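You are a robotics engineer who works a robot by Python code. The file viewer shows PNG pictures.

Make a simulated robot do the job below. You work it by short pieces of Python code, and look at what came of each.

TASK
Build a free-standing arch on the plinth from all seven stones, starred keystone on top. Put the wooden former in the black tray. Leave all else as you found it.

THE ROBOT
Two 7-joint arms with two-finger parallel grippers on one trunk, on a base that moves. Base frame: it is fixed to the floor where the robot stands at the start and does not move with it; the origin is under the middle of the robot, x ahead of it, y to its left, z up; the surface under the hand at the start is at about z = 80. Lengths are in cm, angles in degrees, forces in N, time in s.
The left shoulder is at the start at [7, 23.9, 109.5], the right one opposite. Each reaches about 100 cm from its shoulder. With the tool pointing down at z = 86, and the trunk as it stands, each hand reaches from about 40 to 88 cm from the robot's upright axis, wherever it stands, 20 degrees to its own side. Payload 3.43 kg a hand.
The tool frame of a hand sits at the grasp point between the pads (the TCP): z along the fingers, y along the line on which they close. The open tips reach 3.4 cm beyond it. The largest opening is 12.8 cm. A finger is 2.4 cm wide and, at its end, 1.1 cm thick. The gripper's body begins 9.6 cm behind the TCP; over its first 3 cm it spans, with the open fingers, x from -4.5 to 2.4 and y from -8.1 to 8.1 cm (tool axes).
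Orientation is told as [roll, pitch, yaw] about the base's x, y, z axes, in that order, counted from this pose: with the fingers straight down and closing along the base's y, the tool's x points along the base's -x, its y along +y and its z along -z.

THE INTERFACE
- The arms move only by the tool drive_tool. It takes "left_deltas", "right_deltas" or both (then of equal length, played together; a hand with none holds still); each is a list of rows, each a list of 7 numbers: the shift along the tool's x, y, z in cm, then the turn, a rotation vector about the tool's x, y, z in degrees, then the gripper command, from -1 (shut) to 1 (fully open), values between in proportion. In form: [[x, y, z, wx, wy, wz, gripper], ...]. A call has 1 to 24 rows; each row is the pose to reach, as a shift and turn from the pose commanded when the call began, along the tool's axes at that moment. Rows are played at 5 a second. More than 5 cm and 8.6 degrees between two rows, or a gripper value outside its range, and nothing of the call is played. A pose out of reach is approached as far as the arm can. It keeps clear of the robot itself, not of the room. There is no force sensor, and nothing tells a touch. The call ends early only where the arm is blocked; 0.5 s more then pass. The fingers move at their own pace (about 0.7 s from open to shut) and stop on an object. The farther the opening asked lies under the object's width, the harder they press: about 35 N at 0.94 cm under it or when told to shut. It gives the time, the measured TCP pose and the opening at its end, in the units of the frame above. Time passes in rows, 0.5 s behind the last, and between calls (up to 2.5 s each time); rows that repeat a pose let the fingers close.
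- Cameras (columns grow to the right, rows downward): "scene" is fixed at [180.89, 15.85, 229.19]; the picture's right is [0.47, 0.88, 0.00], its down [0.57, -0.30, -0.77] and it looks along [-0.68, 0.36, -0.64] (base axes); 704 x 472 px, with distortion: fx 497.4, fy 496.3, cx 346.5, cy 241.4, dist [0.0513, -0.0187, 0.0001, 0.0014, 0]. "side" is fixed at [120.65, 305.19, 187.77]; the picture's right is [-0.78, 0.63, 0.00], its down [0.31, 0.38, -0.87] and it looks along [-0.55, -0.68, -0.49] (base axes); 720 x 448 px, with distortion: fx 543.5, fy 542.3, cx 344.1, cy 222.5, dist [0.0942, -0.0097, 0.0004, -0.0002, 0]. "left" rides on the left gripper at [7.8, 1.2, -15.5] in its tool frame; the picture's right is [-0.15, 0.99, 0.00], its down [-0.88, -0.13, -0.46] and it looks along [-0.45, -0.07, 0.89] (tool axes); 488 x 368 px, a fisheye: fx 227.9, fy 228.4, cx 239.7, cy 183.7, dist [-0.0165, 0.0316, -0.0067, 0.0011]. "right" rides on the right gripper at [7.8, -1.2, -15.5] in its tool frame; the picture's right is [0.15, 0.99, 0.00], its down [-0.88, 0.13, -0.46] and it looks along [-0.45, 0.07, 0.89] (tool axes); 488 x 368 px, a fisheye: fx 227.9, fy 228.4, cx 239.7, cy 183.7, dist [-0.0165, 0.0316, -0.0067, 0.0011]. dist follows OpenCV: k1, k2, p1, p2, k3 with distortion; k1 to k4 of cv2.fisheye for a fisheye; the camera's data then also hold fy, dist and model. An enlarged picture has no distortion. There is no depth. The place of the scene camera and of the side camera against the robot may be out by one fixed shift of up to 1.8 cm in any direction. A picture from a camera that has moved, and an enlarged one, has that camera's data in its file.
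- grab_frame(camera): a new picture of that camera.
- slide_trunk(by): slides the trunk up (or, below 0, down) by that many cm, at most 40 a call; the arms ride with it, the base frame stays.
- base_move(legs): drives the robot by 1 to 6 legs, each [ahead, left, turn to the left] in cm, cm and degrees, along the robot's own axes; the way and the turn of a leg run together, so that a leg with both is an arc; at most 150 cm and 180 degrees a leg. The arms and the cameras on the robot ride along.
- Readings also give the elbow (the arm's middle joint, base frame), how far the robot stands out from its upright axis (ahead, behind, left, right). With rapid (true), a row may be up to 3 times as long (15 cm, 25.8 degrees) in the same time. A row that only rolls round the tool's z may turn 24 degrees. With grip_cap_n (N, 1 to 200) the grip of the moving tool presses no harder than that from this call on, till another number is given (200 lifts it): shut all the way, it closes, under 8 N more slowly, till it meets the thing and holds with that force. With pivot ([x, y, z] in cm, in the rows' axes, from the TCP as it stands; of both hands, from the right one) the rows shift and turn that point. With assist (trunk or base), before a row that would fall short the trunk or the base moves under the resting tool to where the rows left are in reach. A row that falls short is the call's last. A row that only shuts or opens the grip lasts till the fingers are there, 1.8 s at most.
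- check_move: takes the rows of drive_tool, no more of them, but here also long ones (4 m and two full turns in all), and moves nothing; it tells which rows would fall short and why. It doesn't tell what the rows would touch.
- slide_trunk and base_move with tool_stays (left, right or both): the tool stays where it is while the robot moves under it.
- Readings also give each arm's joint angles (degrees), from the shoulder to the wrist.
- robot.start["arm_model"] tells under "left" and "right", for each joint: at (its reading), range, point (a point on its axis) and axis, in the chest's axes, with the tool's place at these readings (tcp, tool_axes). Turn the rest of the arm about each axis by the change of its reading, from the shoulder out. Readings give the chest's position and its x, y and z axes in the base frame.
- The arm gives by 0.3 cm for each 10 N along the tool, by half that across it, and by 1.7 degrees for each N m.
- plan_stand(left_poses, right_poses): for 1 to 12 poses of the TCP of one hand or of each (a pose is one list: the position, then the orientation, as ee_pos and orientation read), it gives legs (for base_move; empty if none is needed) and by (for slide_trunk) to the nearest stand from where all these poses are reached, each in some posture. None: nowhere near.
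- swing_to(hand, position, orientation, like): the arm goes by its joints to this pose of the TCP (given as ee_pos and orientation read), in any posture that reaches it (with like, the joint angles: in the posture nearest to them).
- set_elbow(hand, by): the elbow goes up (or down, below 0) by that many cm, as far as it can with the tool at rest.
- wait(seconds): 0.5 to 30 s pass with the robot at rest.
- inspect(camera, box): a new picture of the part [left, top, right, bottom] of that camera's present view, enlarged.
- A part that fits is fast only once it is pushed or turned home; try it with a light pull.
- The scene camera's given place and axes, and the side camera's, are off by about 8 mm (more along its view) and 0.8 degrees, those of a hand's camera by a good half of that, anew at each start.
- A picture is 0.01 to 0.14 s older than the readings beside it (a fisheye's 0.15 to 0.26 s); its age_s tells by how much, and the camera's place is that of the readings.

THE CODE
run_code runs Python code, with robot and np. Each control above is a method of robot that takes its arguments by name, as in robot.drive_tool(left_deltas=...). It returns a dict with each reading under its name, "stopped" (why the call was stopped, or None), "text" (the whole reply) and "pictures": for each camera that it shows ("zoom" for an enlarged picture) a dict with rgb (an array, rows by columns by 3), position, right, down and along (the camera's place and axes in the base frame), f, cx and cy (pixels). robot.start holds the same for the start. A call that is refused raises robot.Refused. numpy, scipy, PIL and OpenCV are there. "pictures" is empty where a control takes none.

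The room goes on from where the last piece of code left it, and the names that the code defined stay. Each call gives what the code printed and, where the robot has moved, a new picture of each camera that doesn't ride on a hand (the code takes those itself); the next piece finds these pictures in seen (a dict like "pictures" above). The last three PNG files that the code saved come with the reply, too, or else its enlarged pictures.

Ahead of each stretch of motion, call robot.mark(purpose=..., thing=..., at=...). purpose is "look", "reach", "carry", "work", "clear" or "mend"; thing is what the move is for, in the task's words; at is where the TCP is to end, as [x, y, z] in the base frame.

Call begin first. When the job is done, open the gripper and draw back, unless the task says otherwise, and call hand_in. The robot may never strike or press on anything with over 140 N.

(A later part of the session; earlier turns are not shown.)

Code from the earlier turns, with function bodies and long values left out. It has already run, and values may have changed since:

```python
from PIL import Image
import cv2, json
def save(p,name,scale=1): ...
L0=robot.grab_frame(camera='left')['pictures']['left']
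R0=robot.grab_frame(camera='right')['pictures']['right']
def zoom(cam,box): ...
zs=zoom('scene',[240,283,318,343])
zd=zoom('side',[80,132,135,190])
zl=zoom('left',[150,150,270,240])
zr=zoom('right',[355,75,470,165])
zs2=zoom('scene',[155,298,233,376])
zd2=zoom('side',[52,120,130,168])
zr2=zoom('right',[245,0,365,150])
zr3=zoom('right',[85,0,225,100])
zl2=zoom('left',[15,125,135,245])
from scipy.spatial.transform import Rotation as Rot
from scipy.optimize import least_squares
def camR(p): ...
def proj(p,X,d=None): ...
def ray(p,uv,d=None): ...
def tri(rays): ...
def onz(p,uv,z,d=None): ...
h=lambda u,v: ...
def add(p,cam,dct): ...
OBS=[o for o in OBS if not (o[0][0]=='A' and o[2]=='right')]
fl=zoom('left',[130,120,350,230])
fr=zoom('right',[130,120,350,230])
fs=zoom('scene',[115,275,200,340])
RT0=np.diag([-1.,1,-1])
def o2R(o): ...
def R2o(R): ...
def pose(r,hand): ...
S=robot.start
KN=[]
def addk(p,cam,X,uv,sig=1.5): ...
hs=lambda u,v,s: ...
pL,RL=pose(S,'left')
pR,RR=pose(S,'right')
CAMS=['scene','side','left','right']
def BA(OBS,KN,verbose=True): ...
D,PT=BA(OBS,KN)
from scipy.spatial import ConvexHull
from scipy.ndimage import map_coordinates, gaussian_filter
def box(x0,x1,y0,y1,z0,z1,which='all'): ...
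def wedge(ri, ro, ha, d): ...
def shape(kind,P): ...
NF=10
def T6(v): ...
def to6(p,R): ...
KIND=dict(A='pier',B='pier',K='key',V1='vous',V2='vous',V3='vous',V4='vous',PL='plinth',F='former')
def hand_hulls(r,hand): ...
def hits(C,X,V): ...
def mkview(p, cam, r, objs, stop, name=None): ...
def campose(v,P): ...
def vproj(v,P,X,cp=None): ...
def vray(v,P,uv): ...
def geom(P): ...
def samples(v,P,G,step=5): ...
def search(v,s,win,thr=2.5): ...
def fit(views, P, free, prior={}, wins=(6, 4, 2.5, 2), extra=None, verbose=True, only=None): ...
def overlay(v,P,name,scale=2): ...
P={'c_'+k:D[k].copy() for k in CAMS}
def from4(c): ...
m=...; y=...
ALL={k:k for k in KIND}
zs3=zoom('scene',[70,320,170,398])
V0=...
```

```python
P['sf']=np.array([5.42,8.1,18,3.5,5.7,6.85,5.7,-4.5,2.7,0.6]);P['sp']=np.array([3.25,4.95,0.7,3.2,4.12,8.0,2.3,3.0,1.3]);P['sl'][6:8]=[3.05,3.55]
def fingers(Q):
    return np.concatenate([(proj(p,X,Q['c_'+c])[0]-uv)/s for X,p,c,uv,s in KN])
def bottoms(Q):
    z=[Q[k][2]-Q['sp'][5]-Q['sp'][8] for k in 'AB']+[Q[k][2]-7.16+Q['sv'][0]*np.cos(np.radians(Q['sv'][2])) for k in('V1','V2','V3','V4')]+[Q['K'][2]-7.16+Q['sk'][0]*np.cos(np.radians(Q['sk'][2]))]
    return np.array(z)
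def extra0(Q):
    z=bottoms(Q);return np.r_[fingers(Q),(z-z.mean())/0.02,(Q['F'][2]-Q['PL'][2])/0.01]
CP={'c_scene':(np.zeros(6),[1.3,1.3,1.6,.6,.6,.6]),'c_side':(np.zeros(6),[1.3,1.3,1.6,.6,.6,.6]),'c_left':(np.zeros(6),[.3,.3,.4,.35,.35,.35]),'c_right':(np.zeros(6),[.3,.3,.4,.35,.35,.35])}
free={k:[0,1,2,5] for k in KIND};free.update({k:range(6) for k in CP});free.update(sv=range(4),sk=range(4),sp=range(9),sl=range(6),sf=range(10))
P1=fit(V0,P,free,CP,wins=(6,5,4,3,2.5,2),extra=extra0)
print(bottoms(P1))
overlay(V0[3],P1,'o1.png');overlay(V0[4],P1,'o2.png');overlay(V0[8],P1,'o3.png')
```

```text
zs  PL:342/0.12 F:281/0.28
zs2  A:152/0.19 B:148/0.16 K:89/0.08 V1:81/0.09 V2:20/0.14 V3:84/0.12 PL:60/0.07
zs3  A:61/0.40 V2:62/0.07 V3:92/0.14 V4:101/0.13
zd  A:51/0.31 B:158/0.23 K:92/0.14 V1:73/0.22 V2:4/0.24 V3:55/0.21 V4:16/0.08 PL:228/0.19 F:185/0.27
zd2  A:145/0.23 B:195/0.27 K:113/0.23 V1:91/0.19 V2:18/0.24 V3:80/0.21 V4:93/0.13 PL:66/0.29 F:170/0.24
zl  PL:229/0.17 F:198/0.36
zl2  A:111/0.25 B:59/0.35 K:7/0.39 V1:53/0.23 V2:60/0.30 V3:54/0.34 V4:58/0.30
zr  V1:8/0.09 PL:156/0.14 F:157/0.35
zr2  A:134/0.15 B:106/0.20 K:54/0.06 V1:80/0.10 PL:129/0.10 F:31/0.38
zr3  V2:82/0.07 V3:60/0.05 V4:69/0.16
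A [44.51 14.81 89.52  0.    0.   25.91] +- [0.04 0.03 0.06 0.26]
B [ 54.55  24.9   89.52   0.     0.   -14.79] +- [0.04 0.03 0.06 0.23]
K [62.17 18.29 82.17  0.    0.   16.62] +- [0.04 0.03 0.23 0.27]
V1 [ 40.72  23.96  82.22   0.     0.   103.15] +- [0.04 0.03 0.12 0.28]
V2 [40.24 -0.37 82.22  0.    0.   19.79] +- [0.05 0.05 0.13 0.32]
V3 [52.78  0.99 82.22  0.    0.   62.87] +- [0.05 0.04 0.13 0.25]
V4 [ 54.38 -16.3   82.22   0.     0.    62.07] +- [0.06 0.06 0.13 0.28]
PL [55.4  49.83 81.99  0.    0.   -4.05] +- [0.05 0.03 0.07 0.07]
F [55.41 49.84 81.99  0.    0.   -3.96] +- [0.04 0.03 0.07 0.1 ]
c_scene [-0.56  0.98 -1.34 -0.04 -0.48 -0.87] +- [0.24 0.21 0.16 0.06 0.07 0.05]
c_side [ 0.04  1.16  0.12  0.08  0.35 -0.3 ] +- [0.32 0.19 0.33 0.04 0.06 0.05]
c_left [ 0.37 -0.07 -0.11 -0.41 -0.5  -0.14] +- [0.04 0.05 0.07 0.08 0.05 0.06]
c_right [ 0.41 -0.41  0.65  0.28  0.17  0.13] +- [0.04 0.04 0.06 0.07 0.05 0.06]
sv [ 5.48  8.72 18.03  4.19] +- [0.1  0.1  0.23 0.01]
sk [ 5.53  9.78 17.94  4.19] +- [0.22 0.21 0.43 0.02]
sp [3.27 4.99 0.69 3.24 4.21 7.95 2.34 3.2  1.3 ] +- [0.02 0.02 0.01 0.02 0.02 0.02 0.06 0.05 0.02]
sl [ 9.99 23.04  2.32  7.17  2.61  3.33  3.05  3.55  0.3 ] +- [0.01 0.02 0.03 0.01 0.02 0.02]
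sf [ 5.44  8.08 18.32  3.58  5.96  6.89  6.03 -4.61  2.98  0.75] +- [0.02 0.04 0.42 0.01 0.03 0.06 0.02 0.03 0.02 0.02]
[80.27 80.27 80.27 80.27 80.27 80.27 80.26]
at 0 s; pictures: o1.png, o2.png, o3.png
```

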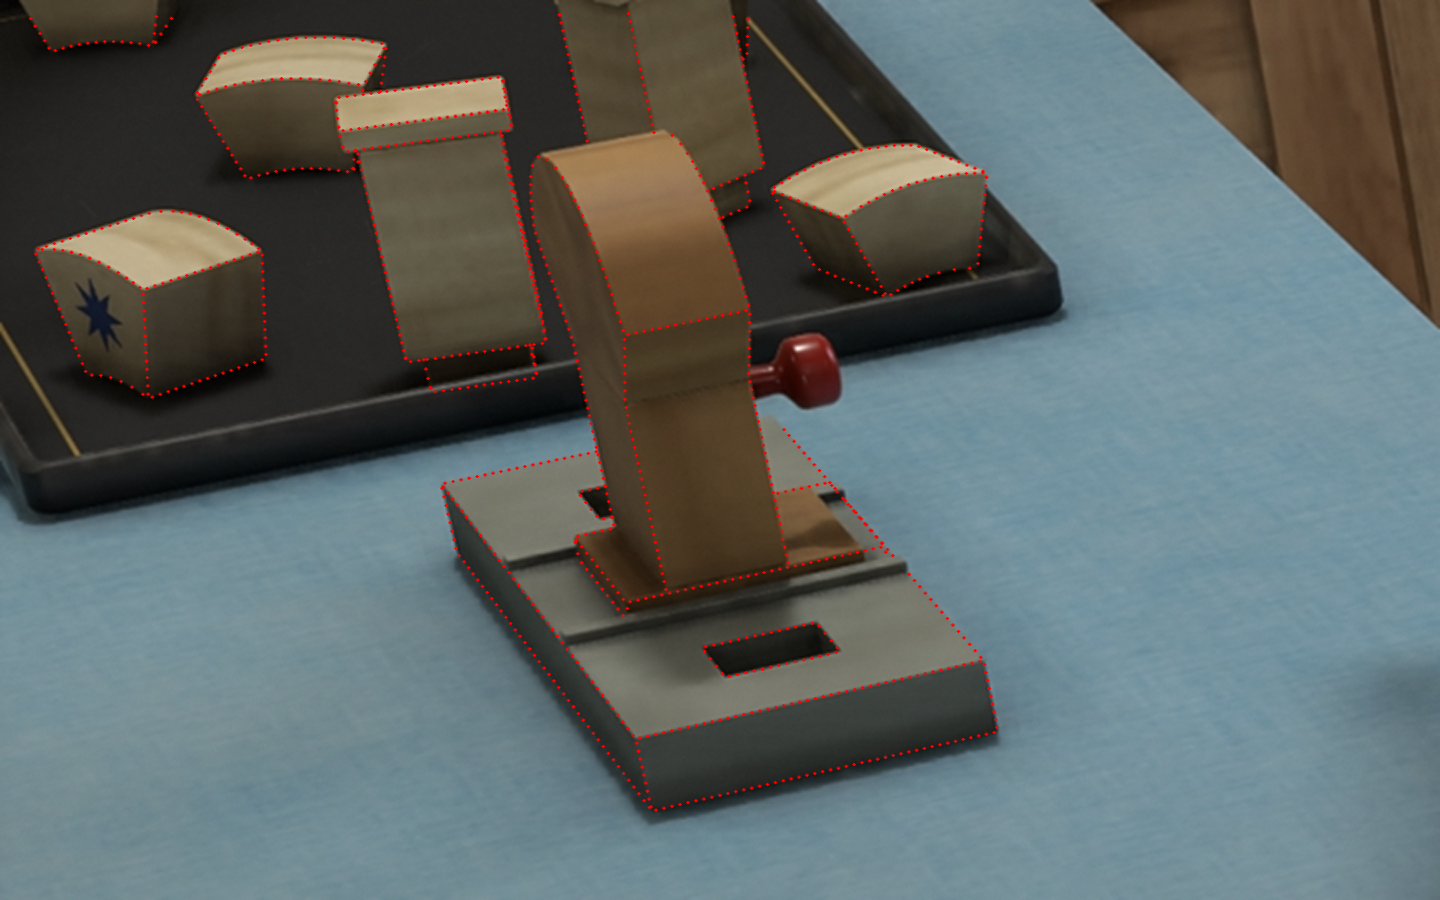

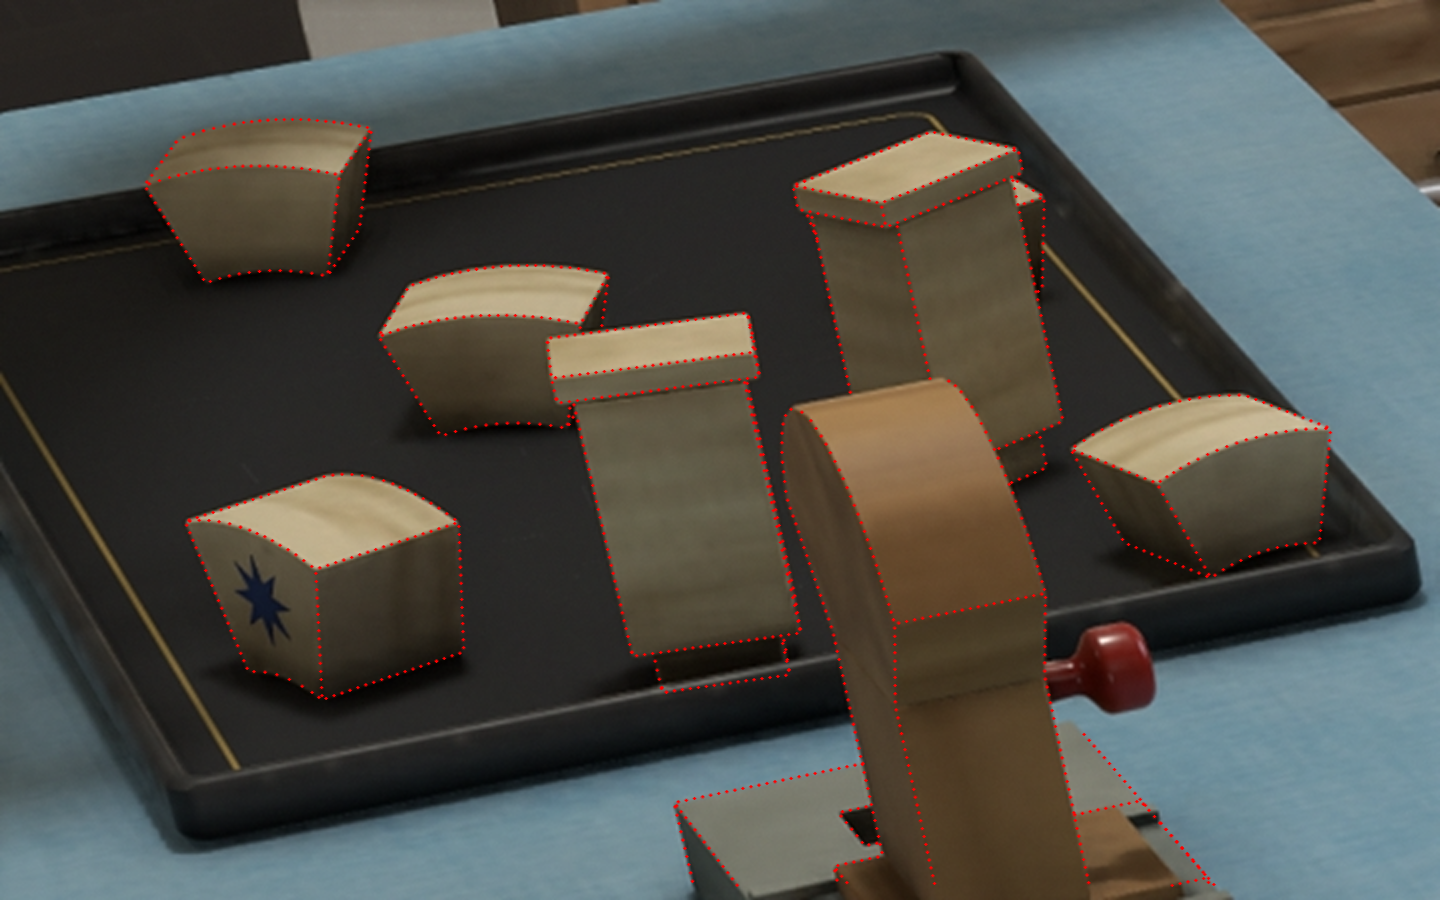

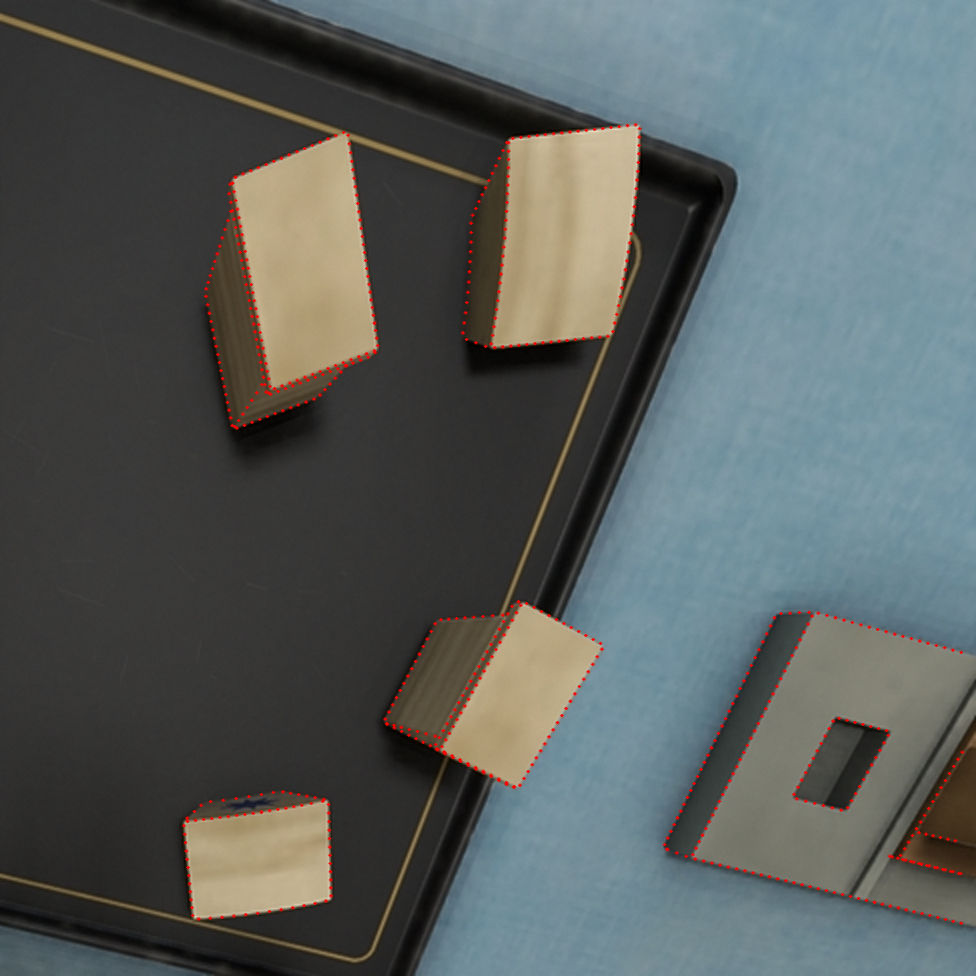

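```python
P=P1;NF=8;P['sf'][7]=-4.0;P['sf'][9]=0.7;P['sf'][0]+=0.02
P=fit(V0,P,free,CP,wins=(5,4,3,2.5,2),extra=extra0)
overlay(V0[0],P,'o1.png');overlay(V0[5],P,'o2.png')
def vz(v,uv,z):
    C,d=vray(v,P,uv);return C+d*(z-C[2])/d[2]
# tray rim corners (outer, top) seen in right and scene cameras
print('corner -x+y',tri([vray(V0[8],P,h(733,172)),vray(V0[1],P,h(942,98)),vray(V0[4],P,h(1410,540))]))
print('corner +x+y',tri([vray(V0[1],P,h(1143,845)),vray(V0[4],P,h(175,790))]))
print('corner +x-y',vz(V0[9],h(260,930),81.5),' -x-y',vz(V0[4],h(965,53),81.5))
for uv in[(725,300),(560,620),(430,930)]: print('rim',vz(V0[8],h(*uv),81.5))
AM=S['arm_model']
def FK(hand,q,full=False):
    m=AM[hand];R=np.eye(3);t=np.zeros(3);pts=[]
    for a0,qq,pt,ax in zip(m['at'],q,m['point'],m['axis']):
        pts.append(R@np.array(pt)+t)
        Q=Rot.from_rotvec(np.radians(qq-a0)*np.array(ax)/np.linalg.norm(ax)).as_matrix();t=t+R@(np.array(pt)-Q@np.array(pt));R=R@Q
    p=R@np.array(m['tcp'])+t;Rt=R@np.array(m['tool_axes']).T
    return (p,Rt,pts) if full else (p,Rt)
def IK(hand,p,R,q0,ch=None):
    ch=np.array(S['chest position']) if ch is None else ch;rg=np.array(AM[hand]['range'])
    def f(q):
        a,B=FK(hand,q);return np.r_[a+ch-p,30*Rot.from_matrix(B@R.T).as_rotvec(),0.002*(q-q0)]
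    s=least_squares(f,np.clip(q0,rg[:,0]+1,rg[:,1]-1),bounds=(rg[:,0],rg[:,1]));return s.x,np.linalg.norm(s.fun[:6])
def TR(yaw,tilt=0):
    # tilt about the tool's own y; + leans the wrist toward the camera side
    return o2R([0,0,yaw])@Rot.from_euler('y',-tilt,degrees=True).as_matrix()
print(TR(-94,30)[:,2])
q0=np.array(S['left_joint angles'])
for n,p,R in[('B',[54.5,24.9,90],TR(-105)),('over',[55,50,107],TR(-94)),('S2',[56,57,90],TR(-94)),('S1',[55,42.7,90],TR(-94)),('+42',[56,58,94],TR(-94,42)),('+72',[56,58,93],TR(-94,72)),('-42',[55,41,94],TR(-94,-42)),('-72',[55,41,93],TR(-94,-72)),('V1+',[40.7,24,85],TR(13,30)),('V1-',[40.7,24,85],TR(13,-30)),('V2+',[40,0,85],TR(-70,30)),('V2-',[40,0,85],TR(-70,-30)),('V3+',[53,1,85],TR(-27,30)),('V3-',[53,1,85],TR(-27,-30)),('V4+',[54,-16,85],TR(-28,30)),('V4-',[54,-16,85],TR(-28,-30)),('knob',[50,50,88],TR(-4,60)),('knob90',[50,50,88],TR(-4,85))]:
    q,e=IK('left',np.array(p,float),R,q0);print(n,np.round(q),round(e,2),FK('left',q,True)[2][3]+S['chest position'])
```

```text
zs  PL:344/0.12 F:282/0.17
zs2  A:152/0.19 B:148/0.16 K:89/0.08 V1:81/0.09 V2:20/0.12 V3:84/0.12 PL:60/0.08
zs3  A:61/0.40 V2:62/0.06 V3:92/0.15 V4:101/0.13
zd  A:50/0.30 B:158/0.23 K:92/0.14 V1:73/0.22 V2:4/0.24 V3:55/0.21 V4:16/0.07 PL:228/0.20 F:185/0.26
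zd2  A:144/0.23 B:195/0.27 K:113/0.23 V1:91/0.18 V2:18/0.23 V3:80/0.21 V4:93/0.13 PL:66/0.29 F:170/0.22
zl  PL:229/0.17 F:209/0.32
zl2  A:111/0.25 B:59/0.35 K:7/0.39 V1:53/0.23 V2:60/0.29 V3:54/0.34 V4:58/0.28
zr  V1:8/0.09 PL:156/0.14 F:162/0.33
zr2  A:134/0.15 B:106/0.20 K:54/0.05 V1:80/0.11 PL:129/0.10 F:30/0.38
zr3  V2:82/0.08 V3:60/0.05 V4:69/0.17
A [44.51 14.81 89.52  0.    0.   25.91] +- [0.04 0.03 0.06 0.26]
B [ 54.55  24.9   89.52   0.     0.   -14.78] +- [0.04 0.03 0.06 0.23]
K [62.17 18.29 82.16  0.    0.   16.63] +- [0.04 0.03 0.23 0.27]
V1 [ 40.72  23.96  82.22   0.     0.   103.16] +- [0.04 0.03 0.12 0.28]
V2 [40.23 -0.37 82.22  0.    0.   19.79] +- [0.05 0.05 0.13 0.32]
V3 [52.78  0.99 82.22  0.    0.   62.87] +- [0.05 0.04 0.12 0.25]
V4 [ 54.38 -16.3   82.22   0.     0.    62.07] +- [0.06 0.06 0.13 0.28]
PL [55.4  49.83 81.99  0.    0.   -4.04] +- [0.05 0.03 0.07 0.07]
F [55.4  49.84 81.99  0.    0.   -3.96] +- [0.04 0.03 0.07 0.1 ]
c_scene [-0.54  1.01 -1.34 -0.03 -0.49 -0.87] +- [0.23 0.21 0.16 0.06 0.07 0.05]
c_side [ 0.06  1.15  0.1   0.08  0.34 -0.31] +- [0.32 0.19 0.33 0.04 0.06 0.05]
c_left [ 0.37 -0.07 -0.11 -0.4  -0.5  -0.14] +- [0.04 0.05 0.07 0.08 0.05 0.06]
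c_right [ 0.41 -0.41  0.65  0.28  0.17  0.13] +- [0.04 0.04 0.06 0.07 0.05 0.06]
sv [ 5.48  8.72 18.03  4.19] +- [0.1  0.1  0.23 0.01]
sk [ 5.53  9.78 17.93  4.19] +- [0.22 0.21 0.43 0.02]
sp [3.27 4.99 0.69 3.24 4.21 7.95 2.34 3.2  1.3 ] +- [0.02 0.02 0.01 0.02 0.02 0.02 0.06 0.05 0.02]
sl [ 9.99 23.04  2.32  7.17  2.61  3.33  3.05  3.55  0.3 ] +- [0.01 0.02 0.03 0.01 0.02 0.02]
sf [ 5.44  8.1  18.15  3.57  5.96  6.89  6.03 -3.99  2.98  0.75] +- [0.02 0.03 0.4  0.01 0.03 0.06 0.02 0.02 0.02 0.02]
corner -x+y [37.45 29.93 81.29]
corner +x+y [69.03 27.23 81.24]
corner +x-y [ 64.55 -22.02  81.5 ]  -x-y [ 33.27 -18.64  81.5 ]
rim [40.76 31.01 81.5 ]
rim [51.37 28.89 81.5 ]
rim [64.61 27.59 81.5 ]
[-0.03 -0.5  -0.87]
B [-50. 144.  39. 114. 113. -57. -48.] 0.0 [ 36.13  47.54 130.73]
over [-28. 126.  29.  91. 121. -85. -76.] 0.0 [ 22.08  57.67 131.71]
S2 [-42. 120.  23.  90. 114. -69. -82.] 0.0 [ 24.16  60.57 124.41]
S1 [-43. 128.  28. 106. 112. -63. -61.] 0.0 [ 27.79  57.06 127.63]
+42 [  65.   65.  -41.   57.  110. -115.  -94.] 0.0 [ 26.43  61.93 103.56]
+72 [  83.   63.  -99.   35.  164. -115. -113.] 1.16 [ 29.09  60.81 106.5 ]
-42 [-49. 147.  33. 116.  90. -86. -28.] 0.0 [ 36.52  45.88 131.93]
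-72 [ -66.  147.   42.  117.   72. -115.  -19.] 3.19 [ 41.76  45.55 122.89]
V1+ [-64. 141.  50. 144.  63. -74. 122.] 6.97 [ 39.3   48.95 123.16]
V1- [-53. 147.  28. 118. 140. -57.  52.] 0.0 [ 38.19  46.07 129.32]
V2+ [-60. 147.  29. 143. 164.  17. -68.] 11.05 [ 40.12  46.03 125.94]
V2- [-66. 147.  68. 132. 109. -75.  22.] 19.8 [ 41.8   44.84 123.89]
V3+ [-66. 147.  57. 133.  58. -48.  85.] 7.57 [ 41.88  45.07 123.34]
V3- [-66. 147.  61. 113. 123. -70.  42.] 18.17 [ 41.85  44.97 123.55]
V4+ [-66. 147.  63. 131.  62. -40.  81.] 21.22 [ 41.84  44.94 123.61]
V4- [-66. 147.  66. 117. 123. -59.  47.] 30.79 [ 41.82  44.88 123.78]
knob [ 47. 102. -74. 134.   5. -29.  87.] 0.01 [  3.2   66.59 114.49]
knob90 [ -8. 102. -45. 130. -63. -57. 144.] 0.01 [ 10.2   66.49 115.67]
at 0 s; pictures: o1.png, o2.png
```

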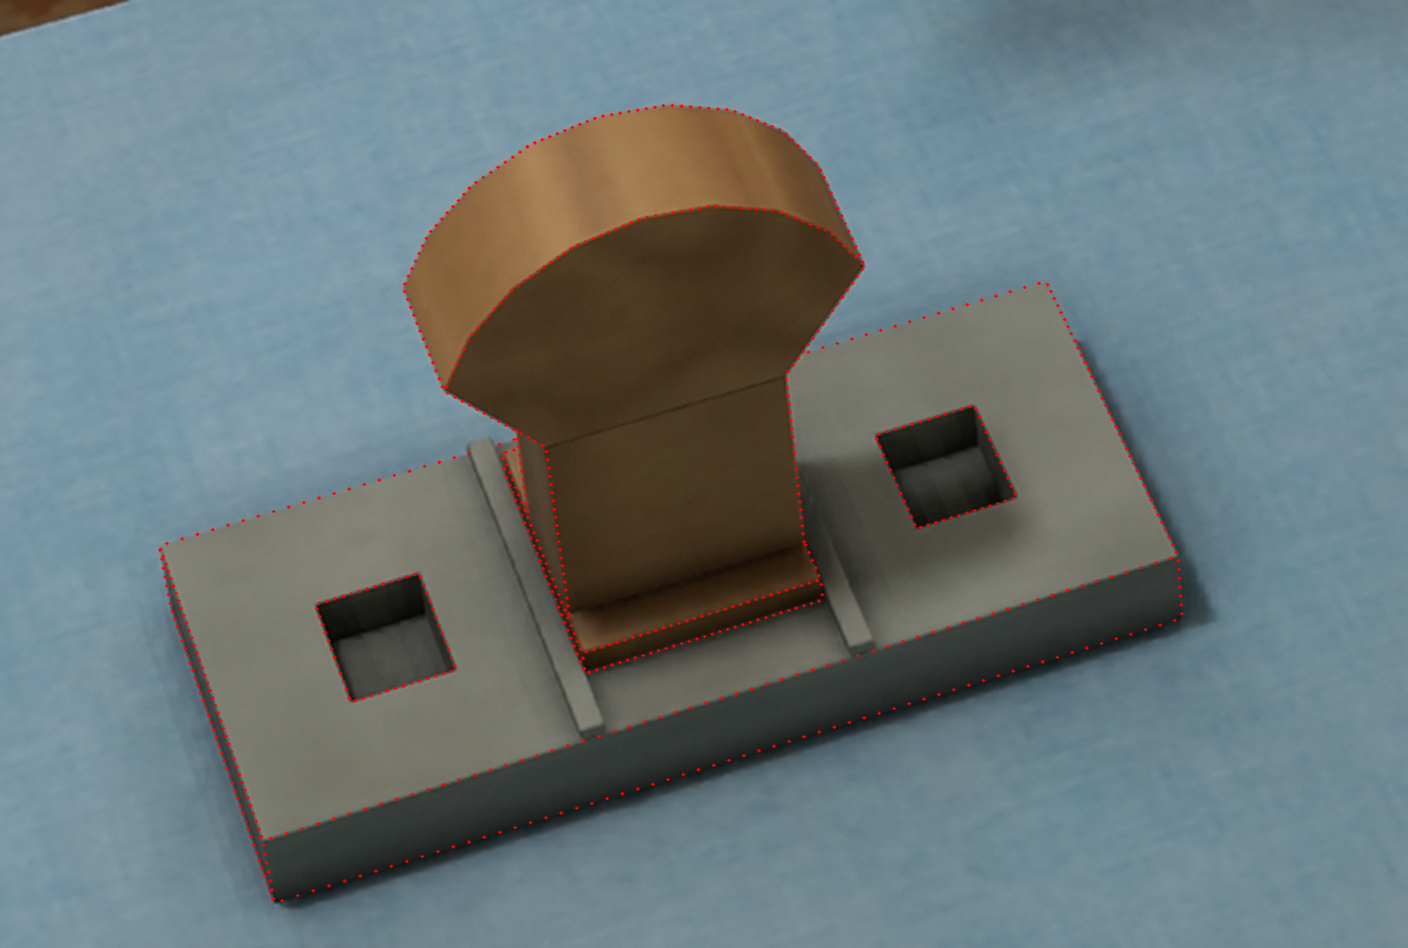

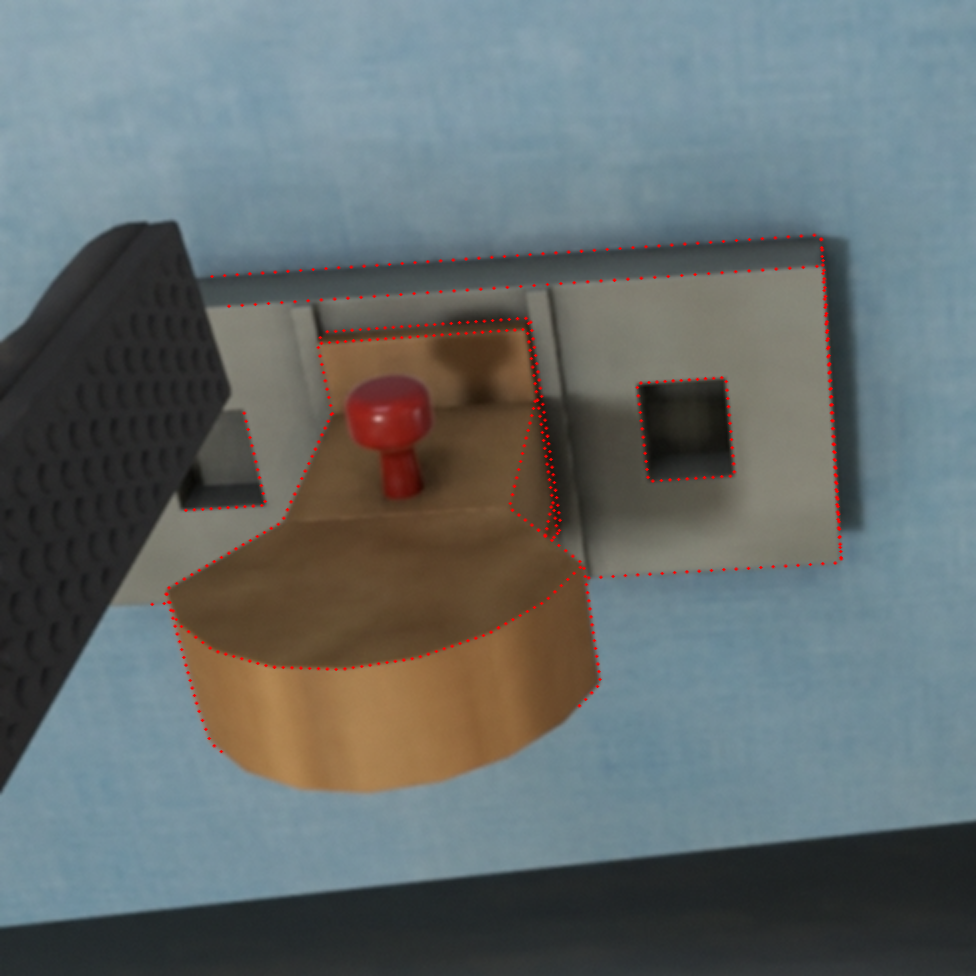

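```python
def IKm(hand,p,R,q0,dz=0,wc=0.3):
    ch=np.array(S['chest position'])+[0,0,dz];rg=np.array(AM[hand]['range']);mid=rg.mean(1);hw=(rg[:,1]-rg[:,0])/2
    def f(q):
        a,B=FK(hand,q);return np.r_[a+ch-p,30*Rot.from_matrix(B@R.T).as_rotvec(),wc*((q-mid)/hw)**3]
    s=least_squares(f,np.clip(q0,rg[:,0]+1,rg[:,1]-1),bounds=(rg[:,0],rg[:,1]));q=s.x
    return q,np.linalg.norm(s.fun[:6]),np.minimum(q-rg[:,0],rg[:,1]-q).min()
qn=np.array([90,40,-60,80,90,-80,0.])
poses=[('B',[54.5,24.9,90],TR(-105)),('A',[44.5,14.8,90],TR(-64)),('over',[55,50,107],TR(-94)),('S2',[56,57,90],TR(-94)),('S1',[55,42.7,90],TR(-94)),('+42',[56,58,94],TR(-94,42)),('+72',[56,58,93],TR(-94,72)),('-42',[55,41,94],TR(-94,-42)),('-72',[55,41,93],TR(-94,-72)),('V1+',[40.7,24,85],TR(13,30)),('V1-',[40.7,24,85],TR(13,-30)),('V2+',[40,0,85],TR(-70,30)),('V2-',[40,0,85],TR(-70,-30)),('V3+',[53,1,85],TR(-27,30)),('V3-',[53,1,85],TR(-27,-30)),('V4+',[54,-16,85],TR(-28,30)),('V4-',[54,-16,85],TR(-28,-30)),('knob',[50,50,88],TR(-4,45)),('knob90',[50,50,88],TR(-4,75))]
for dz in(0,12):
  print('dz',dz)
  for n,p,R in poses:
    q,e,m=IKm('left',np.array(p,float),R,qn,dz);print(n,np.round(q),round(e,2),round(m),np.round(FK('left',q,True)[2][3]+S['chest position']+[0,0,dz]))
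```

```text
dz 0
B [ 102.   48. -100.  114.   97.  -86.  -40.] 0.0 29 [ 37.  54. 116.]
A [ 105.   38. -100.  131.   98.  -82.   26.] 0.0 13 [ 42.  48. 118.]
over [ 125.   65. -106.   91.  105. -105.  -68.] 0.0 10 [ 25.  62. 121.]
S2 [ 97.  72. -94.  90.  92. -93. -77.] 0.0 22 [ 23.  64. 112.]
S1 [100.  66. -97. 106.  95. -91. -54.] 0.0 24 [ 27.  62. 113.]
+42 [  87.   69.  -82.   57.  128. -104. -100.] 0.0 11 [ 25.  63. 109.]
+72 [  83.   63.  -99.   35.  164. -115. -113.] 1.16 0 [ 29.  61. 107.]
-42 [ 119.   43. -128.  116.   82. -103.  -29.] 0.0 12 [ 37.  51. 124.]
-72 [ 117.   23. -147.  114.   80. -109.  -14.] 0.0 0 [ 44.  39. 126.]
V1+ [ 108.   43. -121.  144.   63.  -81.  118.] 6.96 0 [ 39.  51. 119.]
V1- [ 92.  52. -99. 118. 117. -89.  77.] 0.0 26 [ 36.  56. 110.]
V2+ [ 82.  31. -90. 142.  62. -70.  44.] 0.01 2 [ 45.  44. 104.]
V2- [ 103.   -2. -110.  107.  114.  -92.   32.] 0.0 21 [ 49.  20. 118.]
V3+ [ 90.  26. -98. 129.  56. -78.  81.] 0.0 15 [ 47.  40. 109.]
V3- [  96.    6. -107.   79.  120.  -98.   43.] 0.0 17 [ 50.  26. 113.]
V4+ [ 91.   2. -97. 109.  58. -78.  84.] 0.0 25 [ 50.  22. 110.]
V4- [  90.  -19. -100.   44.  115. -107.   37.] 0.01 4 [ 46.   7. 109.]
knob [ 36. 101. -53. 132.  49. -37.  54.] 0.0 12 [  5.  67. 115.]
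knob90 [ 45. 101. -84. 133. -43. -36. 125.] 0.0 11 [  4.  67. 113.]
dz 12
B [ 86.  48. -97. 113.  83. -81. -39.] 0.0 31 [ 38.  54. 119.]
A [  88.   38. -102.  129.   80.  -81.   28.] 0.0 15 [ 43.  48. 120.]
over [107.  70. -99.  99.  97. -96. -65.] 0.0 19 [ 24.  63. 126.]
S2 [ 76.  72. -85.  89.  86. -83. -77.] 0.0 32 [ 23.  64. 118.]
S1 [ 80.  66. -90. 105.  84. -83. -54.] 0.0 32 [ 27.  62. 118.]
+42 [  67.   67.  -69.   54.  123.  -98. -107.] 0.0 17 [ 25.  62. 115.]
+72 [  69.   56.  -97.   23.  164. -115. -125.] 2.03 0 [ 32.  58. 112.]
-42 [ 103.   43. -125.  114.   71. -101.  -24.] 0.0 14 [ 40.  52. 127.]
-72 [ 101.   22. -145.  107.   73. -110.   -8.] 0.0 2 [ 47.  39. 127.]
V1+ [  74.   47. -112.  144.   31.  -94.  117.] 3.29 0 [ 37.  53. 112.]
V1- [ 76.  50. -98. 113. 104. -84.  74.] 0.0 31 [ 36.  55. 114.]
V2+ [ 59.  33. -88. 136.  46. -72.  33.] 0.0 8 [ 40.  45. 103.]
V2- [  88.   -2. -114.  102.  100.  -92.   33.] 0.0 21 [ 50.  19. 119.]
V3+ [ 69.  26. -94. 123.  38. -80.  74.] 0.0 21 [ 44.  40. 107.]
V3- [  84.    5. -107.   74.  109.  -94.   41.] 0.0 21 [ 50.  25. 116.]
V4+ [ 72.   3. -96. 104.  41. -80.  77.] 0.0 26 [ 48.  23. 108.]
V4- [  77.  -23.  -98.   34.  101. -104.   30.] 0.02 0 [ 44.   5. 113.]
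knob [ 17.  93. -52. 126.  20. -32.  72.] 0.0 18 [  9.  67. 122.]
knob90 [  3.  89. -57. 121. -60. -45. 136.] 0.0 23 [  9.  67. 118.]
at 0 s; pictures: none, as the robot has not moved
```

```python
from scipy.spatial.transform import Slerp
def G_(w): return float(np.clip(w/12.8*2-1,-1,1))
CMD={hd:pose(S,hd) for hd in('left','right')};GRIP={'left':1.0,'right':1.0};LAST=[S]
def dense(pts,rad):
    # polyline with rounded corners
    pts=[np.array(p,float) for p in pts];out=[pts[0]]
    for i in range(1,len(pts)-1):
        a,b,c=pts[i-1:i+2];la,lc=np.linalg.norm(a-b),np.linalg.norm(c-b);r=rad[i-1] if hasattr(rad,'__len__') else rad
        ra=min(r,la*(0.95 if i==1 else .5));rc=min(r,lc*(0.95 if i==len(pts)-2 else .5))
        p0=b+(a-b)/la*ra;p2=b+(c-b)/lc*rc
        for t in np.linspace(0,1,25): out.append((1-t)**2*p0+2*t*(1-t)*b+t*t*p2)
    out.append(pts[-1]);out=np.array(out);s=np.r_[0,np.cumsum(np.linalg.norm(np.diff(out,axis=0),axis=1)+1e-9)]
    ss=np.linspace(0,s[-1],600);return np.stack([np.interp(ss,s,out[:,k]) for k in range(3)],1),ss
def plan(hand,pts,R1,turn=(0,1),grip=None,gspan=(0,1),rad=6,v=4.6,w=8.0,acc=1.6,v0=0.6,v1=0.4,start=None,g0=None):
    p0,R0=start or CMD[hand];X,s=dense([p0]+list(pts),rad);L=max(s[-1],1e-6);u=s/L
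    ease=lambda t:(lambda t:0.5*t+0.5*t*t*(3-2*t))(np.clip(t,0,1))
    rv=Rot.from_matrix(R1@R0.T).as_rotvec();ang=np.degrees(np.linalg.norm(rv));f=ease((u-turn[0])/(turn[1]-turn[0]))
    vel=np.minimum(v,np.minimum(np.sqrt(v0**2+2*acc*s),np.sqrt(v1**2+2*acc*0.6*(L-s))))
    dt=np.maximum(np.diff(s)/(0.5*(vel[1:]+vel[:-1])),np.diff(f)*ang/w);T=np.r_[0,np.cumsum(dt+1e-9)];n=int(np.ceil(T[-1]))
    g0=GRIP[hand] if g0 is None else g0;g1=g0 if grip is None else grip;out=[]
    for t in np.linspace(0,T[-1],n+1)[1:]:
        uu=np.interp(t,T,u);p=np.array([np.interp(uu,u,X[:,k]) for k in range(3)])
        out.append((p,Rot.from_rotvec(rv*np.interp(uu,u,f)).as_matrix()@R0,g0+(g1-g0)*np.clip((uu-gspan[0])/(gspan[1]-gspan[0]),0,1)))
    return out
def rows_(hand,path,start=None):
    p0,R0=start or CMD[hand]
    return [[*map(float,R0.T@(p-p0)),*map(float,Rot.from_matrix(R0.T@R).as_rotvec(degrees=True)),float(g)] for p,R,g in path]
def show(r,hand='left'):
    p,R=pose(r,hand);print('t',r['time'],'stopped',r['stopped'],hand,p,r[hand+'_orientation'],'open',r[hand+'_opening'],'q',r[hand+'_joint angles'],'chest',r['chest position'])
    print('   meas-cmd',p-CMD[hand][0],Rot.from_matrix(R@CMD[hand][1].T).as_rotvec(degrees=True))
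def go(hand,path,**kw):
    for i in range(0,len(path),24):
        seg=path[i:i+24];r=robot.drive_tool(**{hand+'_deltas':rows_(hand,seg)},**kw)
        CMD[hand]=(seg[-1][0].copy(),seg[-1][1].copy());GRIP[hand]=seg[-1][2];LAST[0]=r
        if r['stopped'] or np.linalg.norm(pose(r,hand)[0]-CMD[hand][0])>1: print(r['text']);show(r,hand);raise RuntimeError('stopped')
    show(r,hand);return r
def chk(hand,path):
    k=max(1,int(np.ceil(len(path)/24)));pp=path[::-1][::k][::-1]
    print(len(path),'rows:',robot.check_move(**{hand+'_deltas':rows_(hand,pp)})['text'])
sp=seen['side'] if 'seen' in globals() and seen else S['pictures']['side']
for uv in[(150,170),(240,140),(20,198)]: print('cabinet foot',onz(S['pictures']['side'],uv,0))
pr=plan('right',[[58,-15,110],[44,-44,108]],o2R([0,0,-20]),rad=15)
chk('right',pr)
pl=plan('left',[[54.55,24.9,98]],TR(-104.8),grip=G_(7.4));chk('left',pl)
```

```text
cabinet foot [ -20.57 -134.4     0.  ]
cabinet foot [-117.18 -150.1     0.  ]
cabinet foot [  78.42 -145.21    0.  ]
16 rows: every row is in reach
17 rows: every row is in reach
at 0 s; pictures: scene, side
```

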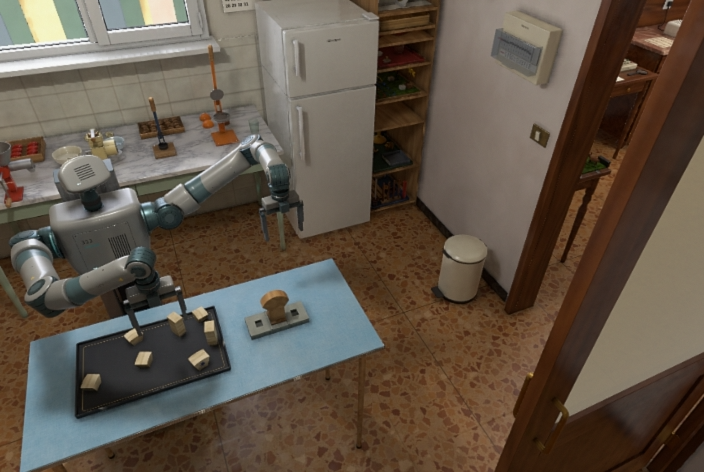

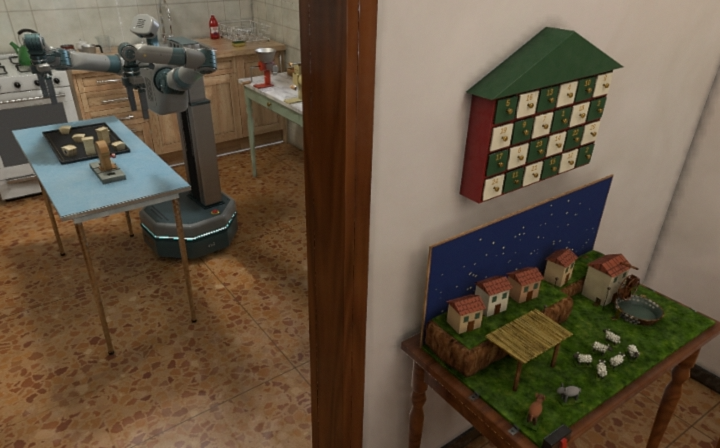

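```python
qa=np.array(S['left_joint angles']);pH=np.array([54.55,24.9,101.]);RH=TR(-104.8)
qb,e,m=IKm('left',pH,RH,qn);print(qb,e,m)
for t in np.linspace(0,1,11):
    p,R,pts=FK('left',qa+(qb-qa)*t,True);print(round(t,1),p+S['chest position'],R2o(R),pts[3]+S['chest position'])
pp=[(pH,RH,1),(np.array([54.55,24.9,90.]),RH,1),(np.array([54,-16,85.]),TR(-28,15),1),(np.array([55,41,104.]),TR(-94,-42),1),(np.array([56,58,104.]),TR(-94,42),1)]
print(robot.check_move(left_deltas=rows_('left',pp))['text'])
```

```text
[ 115.68   46.68 -101.55  109.85  109.1   -91.08  -43.2 ] 0.0013961936199944503 23.91528457583867
0.0 [ 39.17  60.88 112.31] [ 0.2  -0.43 -0.06] [  6.1   62.73 128.31]
0.1 [ 38.42  61.51 107.46] [-6.42 -2.25 -4.36] [  4.83  64.85 122.96]
0.2 [ 39.27  60.14 102.74] [-12.32  -4.92 -10.73] [  5.42  66.25 117.67]
0.3 [41.4  57.02 98.83] [-16.75  -8.46 -18.99] [  7.74  66.9  113.03]
0.4 [44.28 52.53 96.17] [-19.08 -12.46 -29.02] [ 11.48  66.81 109.54]
0.5 [47.32 47.14 94.89] [-18.87 -16.15 -40.75] [ 16.2   66.01 107.59]
0.6 [50.01 41.4  94.84] [-16.13 -18.48 -54.  ] [ 21.38  64.52 107.41]
0.7 [52.05 35.85 95.71] [-11.57 -18.4  -68.11] [ 26.43  62.4  109.04]
0.8 [53.37 30.98 97.16] [ -6.5  -15.21 -81.97] [ 30.83  59.73 112.37]
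0.9 [54.13 27.24 98.94] [ -2.33  -8.9  -94.41] [ 34.09  56.57 117.12]
1.0 [ 54.55  24.9  101.  ] [   0.    -0.  -104.8] [ 35.84  53.02 122.89]
left hand would fall short: row 3, 4 (row 3: joint 1, 2 at its end (1 is at the shoulder); short by 30.0 cm and 57.0 degrees; another posture of the arm reaches the last pose; with assist the robot looks for a place from which the rows are in reach)
at 0 s; pictures: scene, side
```

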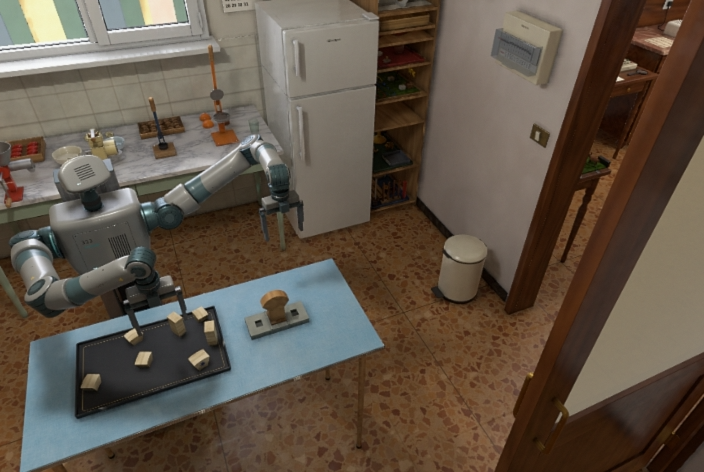

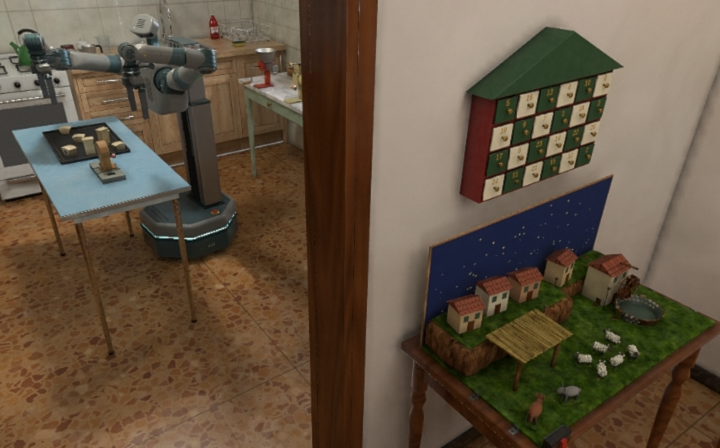

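```python
def handpts(w):
    pts=[]
    for s in(-1,1):
        for z in np.arange(-9.6,3.5,1.0):
            for x in(-1.2,1.2):
                for y in(w/2,w/2+(1.1 if z>0 else 1.8)): pts.append([x,s*y,z])
    for x in np.linspace(-4.5,2.4,4):
        for y in np.linspace(-8.3,8.3,9): pts.append([x,y,-9.6])
    pts+= [[x,y,z] for x in(6,10) for y in(-1.5,3.5) for z in(-13.5,-17)]
    return np.array(pts)
def sdist(X,V):
    eq=ConvexHull(V).equations;return (X@eq[:,:3].T+eq[:,3]).max(1)
def worldhulls(P,objs):
    G=geom(P);out=[]
    for o,pn in objs.items():
        t,R=T6(P[pn]);out+=[(o,t+V@R.T) for V in G[KIND[o]][0]]
    return out
WH=worldhulls(P,ALL)
for tgt,yaw in[([44.5,14.8,103],-64.1),([44.5,14.8,106],-64.1),([44.5,14.8,109],-64.1),([54.5,24.9,109],-104.8)]:
    qb,e,m=IKm('left',np.array(tgt,float),TR(yaw),qn);best=(99,);zmin=200
    for t in np.linspace(0,1,21):
        p,R=FK('left',qa+(qb-qa)*t);X=p+S['chest position']+handpts(12.8)@R.T;zmin=min(zmin,p[2]+S['chest position'][2])
        for o,V in WH: best=min(best,(round(sdist(X,V).min(),1),o,t))
    print(tgt,np.round(qb),round(m),best,zmin)
```

```text
[44.5, 14.8, 103] [119.  38. -96. 124. 116. -87.  20.] 20 (np.float64(2.0), 'F', np.float64(0.5)) 97.54755769856348
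[44.5, 14.8, 106] [122.  38. -96. 122. 119. -89.  18.] 22 (np.float64(2.0), 'F', np.float64(0.5)) 98.89955874285076
[44.5, 14.8, 109] [125.  38. -95. 119. 123. -91.  17.] 24 (np.float64(2.6), 'F', np.float64(0.5)) 100.07035591714796
[54.5, 24.9, 109] [ 124.   44. -102.  104.  116.  -96.  -46.] 19 (np.float64(-1.0), 'F', np.float64(0.55)) 98.00935618980307
at 0 s; pictures: none, as the robot has not moved
```

```python
for dz in(6,10):
  for tgt,yaw in[([44.5,14.8,101],-64.1),([44.5,14.8,104],-64.1)]:
    qb,e,m=IKm('left',np.array(tgt,float),TR(yaw),qn,dz);best=(99,);zmin=200;ch=np.array(S['chest position'])+[0,0,dz]
    for t in np.linspace(0,1,21):
        p,R=FK('left',qa+(qb-qa)*t);X=p+ch+handpts(12.8)@R.T;zmin=min(zmin,p[2]+ch[2])
        for o,V in WH: best=min(best,(round(sdist(X,V).min(),1),o,t))
    print(dz,tgt,np.round(qb),round(m),best,zmin)
for n,p,R in[('V4',[54.4,-16.3,85],TR(-28,15)),('V3',[53,1,85],TR(-27,30)),('V2',[40,0,85],TR(-70,-15)),('V1',[41,24,85],TR(13,-30)),('K',[62,18,85],TR(-73)),('Kp',[55.4,50,106],TR(-94)),('-42',[55,40,100],TR(-94,-42)),('+42',[56,60,100],TR(-94,42))]:
    q,e,m=IKm('left',np.array(p,float),R,qn,10);print(n,np.round(q),round(e,2),round(m))
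```

```text
6 [44.5, 14.8, 101] [111.  39. -99. 129. 105. -83.  24.] 15 (np.float64(2.6), 'F', np.float64(0.5)) 99.02485288362215
6 [44.5, 14.8, 104] [114.  39. -98. 128. 110. -84.  23.] 16 (np.float64(2.6), 'F', np.float64(0.5)) 100.89554831084966
10 [44.5, 14.8, 101] [ 106.   38. -100.  130.  100.  -82.   26.] 14 (np.float64(3.3), 'F', np.float64(0.5)) 100.21073628578063
10 [44.5, 14.8, 104] [110.  39. -99. 129. 104. -83.  25.] 15 (np.float64(3.5), 'F', np.float64(0.5)) 102.3664772668097
V4 [ 80.  -1. -97.  94.  66. -78.  70.] 0.0 22
V3 [ 73.  26. -96. 125.  41. -80.  76.] 0.0 19
V2 [  90.    6. -109.  114.   91.  -84.   38.] 0.0 29
V1 [ 79.  51. -98. 114. 106. -85.  74.] 0.0 30
K [ 83.  35. -97.  96.  83. -80. -11.] 0.0 35
Kp [ 109.   69. -100.   97.   98.  -97.  -66.] 0.0 18
-42 [ 114.   42. -127.  116.   80. -102.  -26.] 0.0 13
+42 [  82.   68.  -80.   51.  126. -104. -106.] 0.0 11
at 0 s; pictures: none, as the robot has not moved
```

```python
robot.mark(purpose='reach',thing='first pier stone',at=[44.5,14.8,103])
r=robot.slide_trunk(by=10);LAST[0]=r;print(r['text'])
for hd in CMD: CMD[hd]=(CMD[hd][0]+[0,0,10],CMD[hd][1])
robot.mark(purpose='clear',thing='right hand, out from over the stones',at=[44,-44,114])
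pr=plan('right',[[58,-15,118],[44,-44,114]],o2R([0,0,-20]),rad=15)
r=go('right',pr)
robot.mark(purpose='reach',thing='first pier stone',at=[44.5,14.8,103])
qb,e,m=IKm('left',np.array([44.51,14.81,103]),TR(-64.1),qn,10)
r=robot.swing_to(hand='left',position=[44.51,14.81,103],orientation=[0,0,-64.1],like=[float(x) for x in qb]);LAST[0]=r
CMD['left']=(np.array([44.51,14.81,103.]),TR(-64.1));print(r['text']);show(r)
```

```text
time: 1.8
left_ee_pos: [39.59, 61.13, 121.66]
left_orientation: [-0.1, 0.1, 0.1]
left_opening: 12.81
left_joint angles: [12.7, 115.2, 1.4, 98.4, 116.9, -100.1, 8.3]
left_elbow: [6.27, 62.54, 138.25]
right_ee_pos: [62.94, 10.85, 119.68]
right_orientation: [-0.2, 0.1, 0.1]
right_opening: 12.8
right_joint angles: [101.4, -5.9, -66.0, 60.2, 88.8, -115.3, 68.2]
right_elbow: [48.2, -16.35, 129.13]
trunk travel left (down, up): [-67.5, 26.5]
robot x, y, heading: [-0.14, 0.06, -0.2]
stands out: [68.3, 29.9, 70.7, 30.2]
chest position: [0.44, 0.23, 119.58]
chest axes: [[1.0, 0.0, -0.0036], [0.0, 1.0, -0.0028], [0.0036, 0.0028, 1.0]]
t 6.0 stopped None right [ 43.83 -44.29 113.98] [0.0, 0.0, -19.9] open 12.8 q [111.4, 75.6, -84.0, 118.2, 108.2, -110.5, 66.0] chest [0.2, 0.09, 119.4]
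   meas-cmd [-0.17 -0.29 -0.02] [-0.  -0.   0.1]
time: 12.0
left_ee_pos: [44.53, 14.87, 102.93]
left_orientation: [0.0, 0.2, -64.0]
left_opening: 12.81
left_joint angles: [108.5, 39.0, -99.1, 130.5, 102.5, -82.8, 25.5]
left_elbow: [40.4, 48.32, 130.13]
right_ee_pos: [43.79, -44.45, 113.91]
right_orientation: [0.1, 0.1, -19.9]
right_opening: 12.8
right_joint angles: [113.1, 75.8, -85.8, 118.4, 108.4, -110.1, 65.9]
right_elbow: [19.57, -64.71, 125.22]
trunk travel left (down, up): [-67.5, 26.5]
robot x, y, heading: [-0.14, 0.06, -0.2]
stands out: [52.4, 29.9, 55.6, 72.3]
chest position: [0.35, -0.08, 119.5]
chest axes: [[1.0, 0.0, -0.0032], [0.0, 1.0, 0.0009], [0.0032, -0.0009, 1.0]]
t 12.0 stopped None left [ 44.53  14.87 102.93] [0.0, 0.2, -64.0] open 12.81 q [108.5, 39.0, -99.1, 130.5, 102.5, -82.8, 25.5] chest [0.35, -0.08, 119.5]
   meas-cmd [ 0.02  0.06 -0.07] [0.18 0.09 0.1 ]
at 12 s; pictures: scene, side
```

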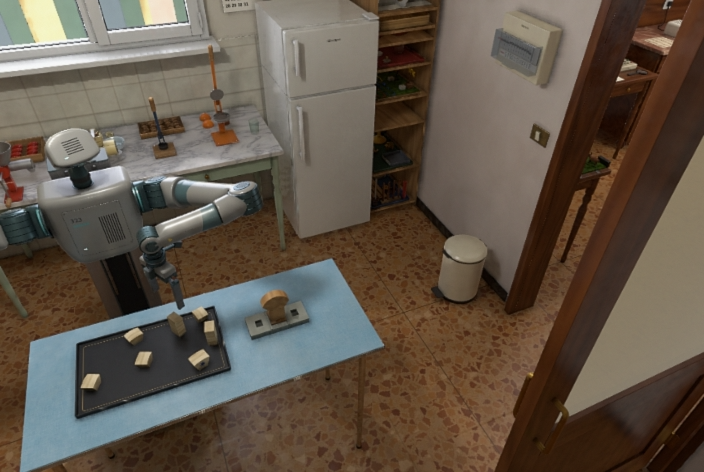

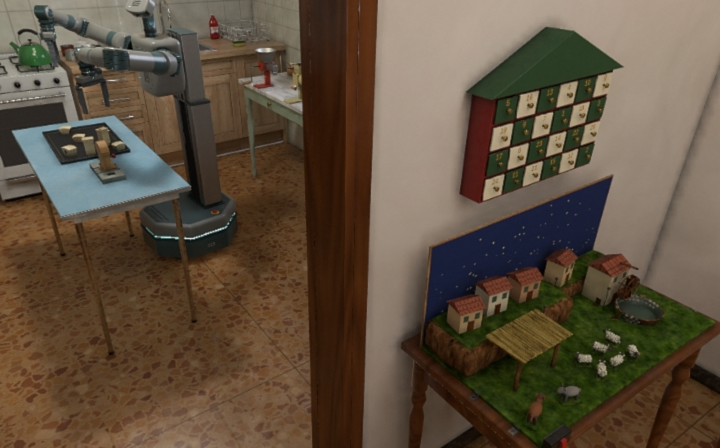

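```python
def rawproj(cam,X):
    X=np.atleast_2d(X)
    if cam in('scene','side'):
        p=S['pictures'][cam];R=camR(p);C=np.array(p['position'])
    else:
        p={'left':L0,'right':R0}[cam];t,Rt=pose(LAST[0],cam);t0,Rt0=pose(S,cam)
        R=Rt@Rt0.T@camR(p);C=t+Rt@Rt0.T@(np.array(p['position'])-t0)
    d=P['c_'+cam];C=C+R@d[:3];R=R@Rot.from_rotvec(np.radians(d[3:])).as_matrix();Y=(X-C)@R
    K=np.array([[p['f'],0,p['cx']],[0,p['fy'],p['cy']],[0,0,1]]);ds=np.array(p['dist'],float)
    if cam in('scene','side'): return cv2.projectPoints(Y,np.zeros(3),np.zeros(3),K,ds)[0].reshape(-1,2)
    return cv2.fisheye.projectPoints(Y.reshape(-1,1,3),np.zeros(3),np.zeros(3),K,ds)[0].reshape(-1,2)
SZ=dict(scene=(704,472),side=(720,448),left=(488,368),right=(488,368))
STOP=[0];ALLV=list(V0);STATE=dict(ALL)
def look(cam,X,m=6,name=None):
    uv=rawproj(cam,X);W,H=SZ[cam];a=uv.min(0)-m;b=uv.max(0)+m
    bx=[int(max(0,a[0])),int(max(0,a[1])),int(min(W,np.ceil(b[0]))),int(min(H,np.ceil(b[1])))]
    r=robot.inspect(camera=cam,box=bx);p=r['pictures']['zoom']
    v=mkview(p,cam,LAST[0],STATE,STOP[0],name or '%s%d'%(cam,STOP[0]));return v
def opts(*objs):
    return np.concatenate([V for o,V in worldhulls(P,{o:STATE[o] for o in objs})])
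ES=(np.zeros(6),[.1,.1,.1,.12,.12,.12])
def newstop():
    STOP[0]+=1;k='e_left_%d'%STOP[0];P[k]=np.zeros(6);return k
P['e_left_0']=np.zeros(6);P['e_right_0']=np.zeros(6)
k=newstop()
Lr=robot.grab_frame(camera='left');print(Lr['text']);save(Lr['pictures']['left'],'L.png',2)
v1=[look('left',opts('A','V2','V3')),look('left',opts('B','K','V1'))]
overlay(v1[0],P,'o1.png');overlay(v1[1],P,'o2.png')
```

```text
taken
at 12 s; pictures: L.png, o1.png, o2.png
```

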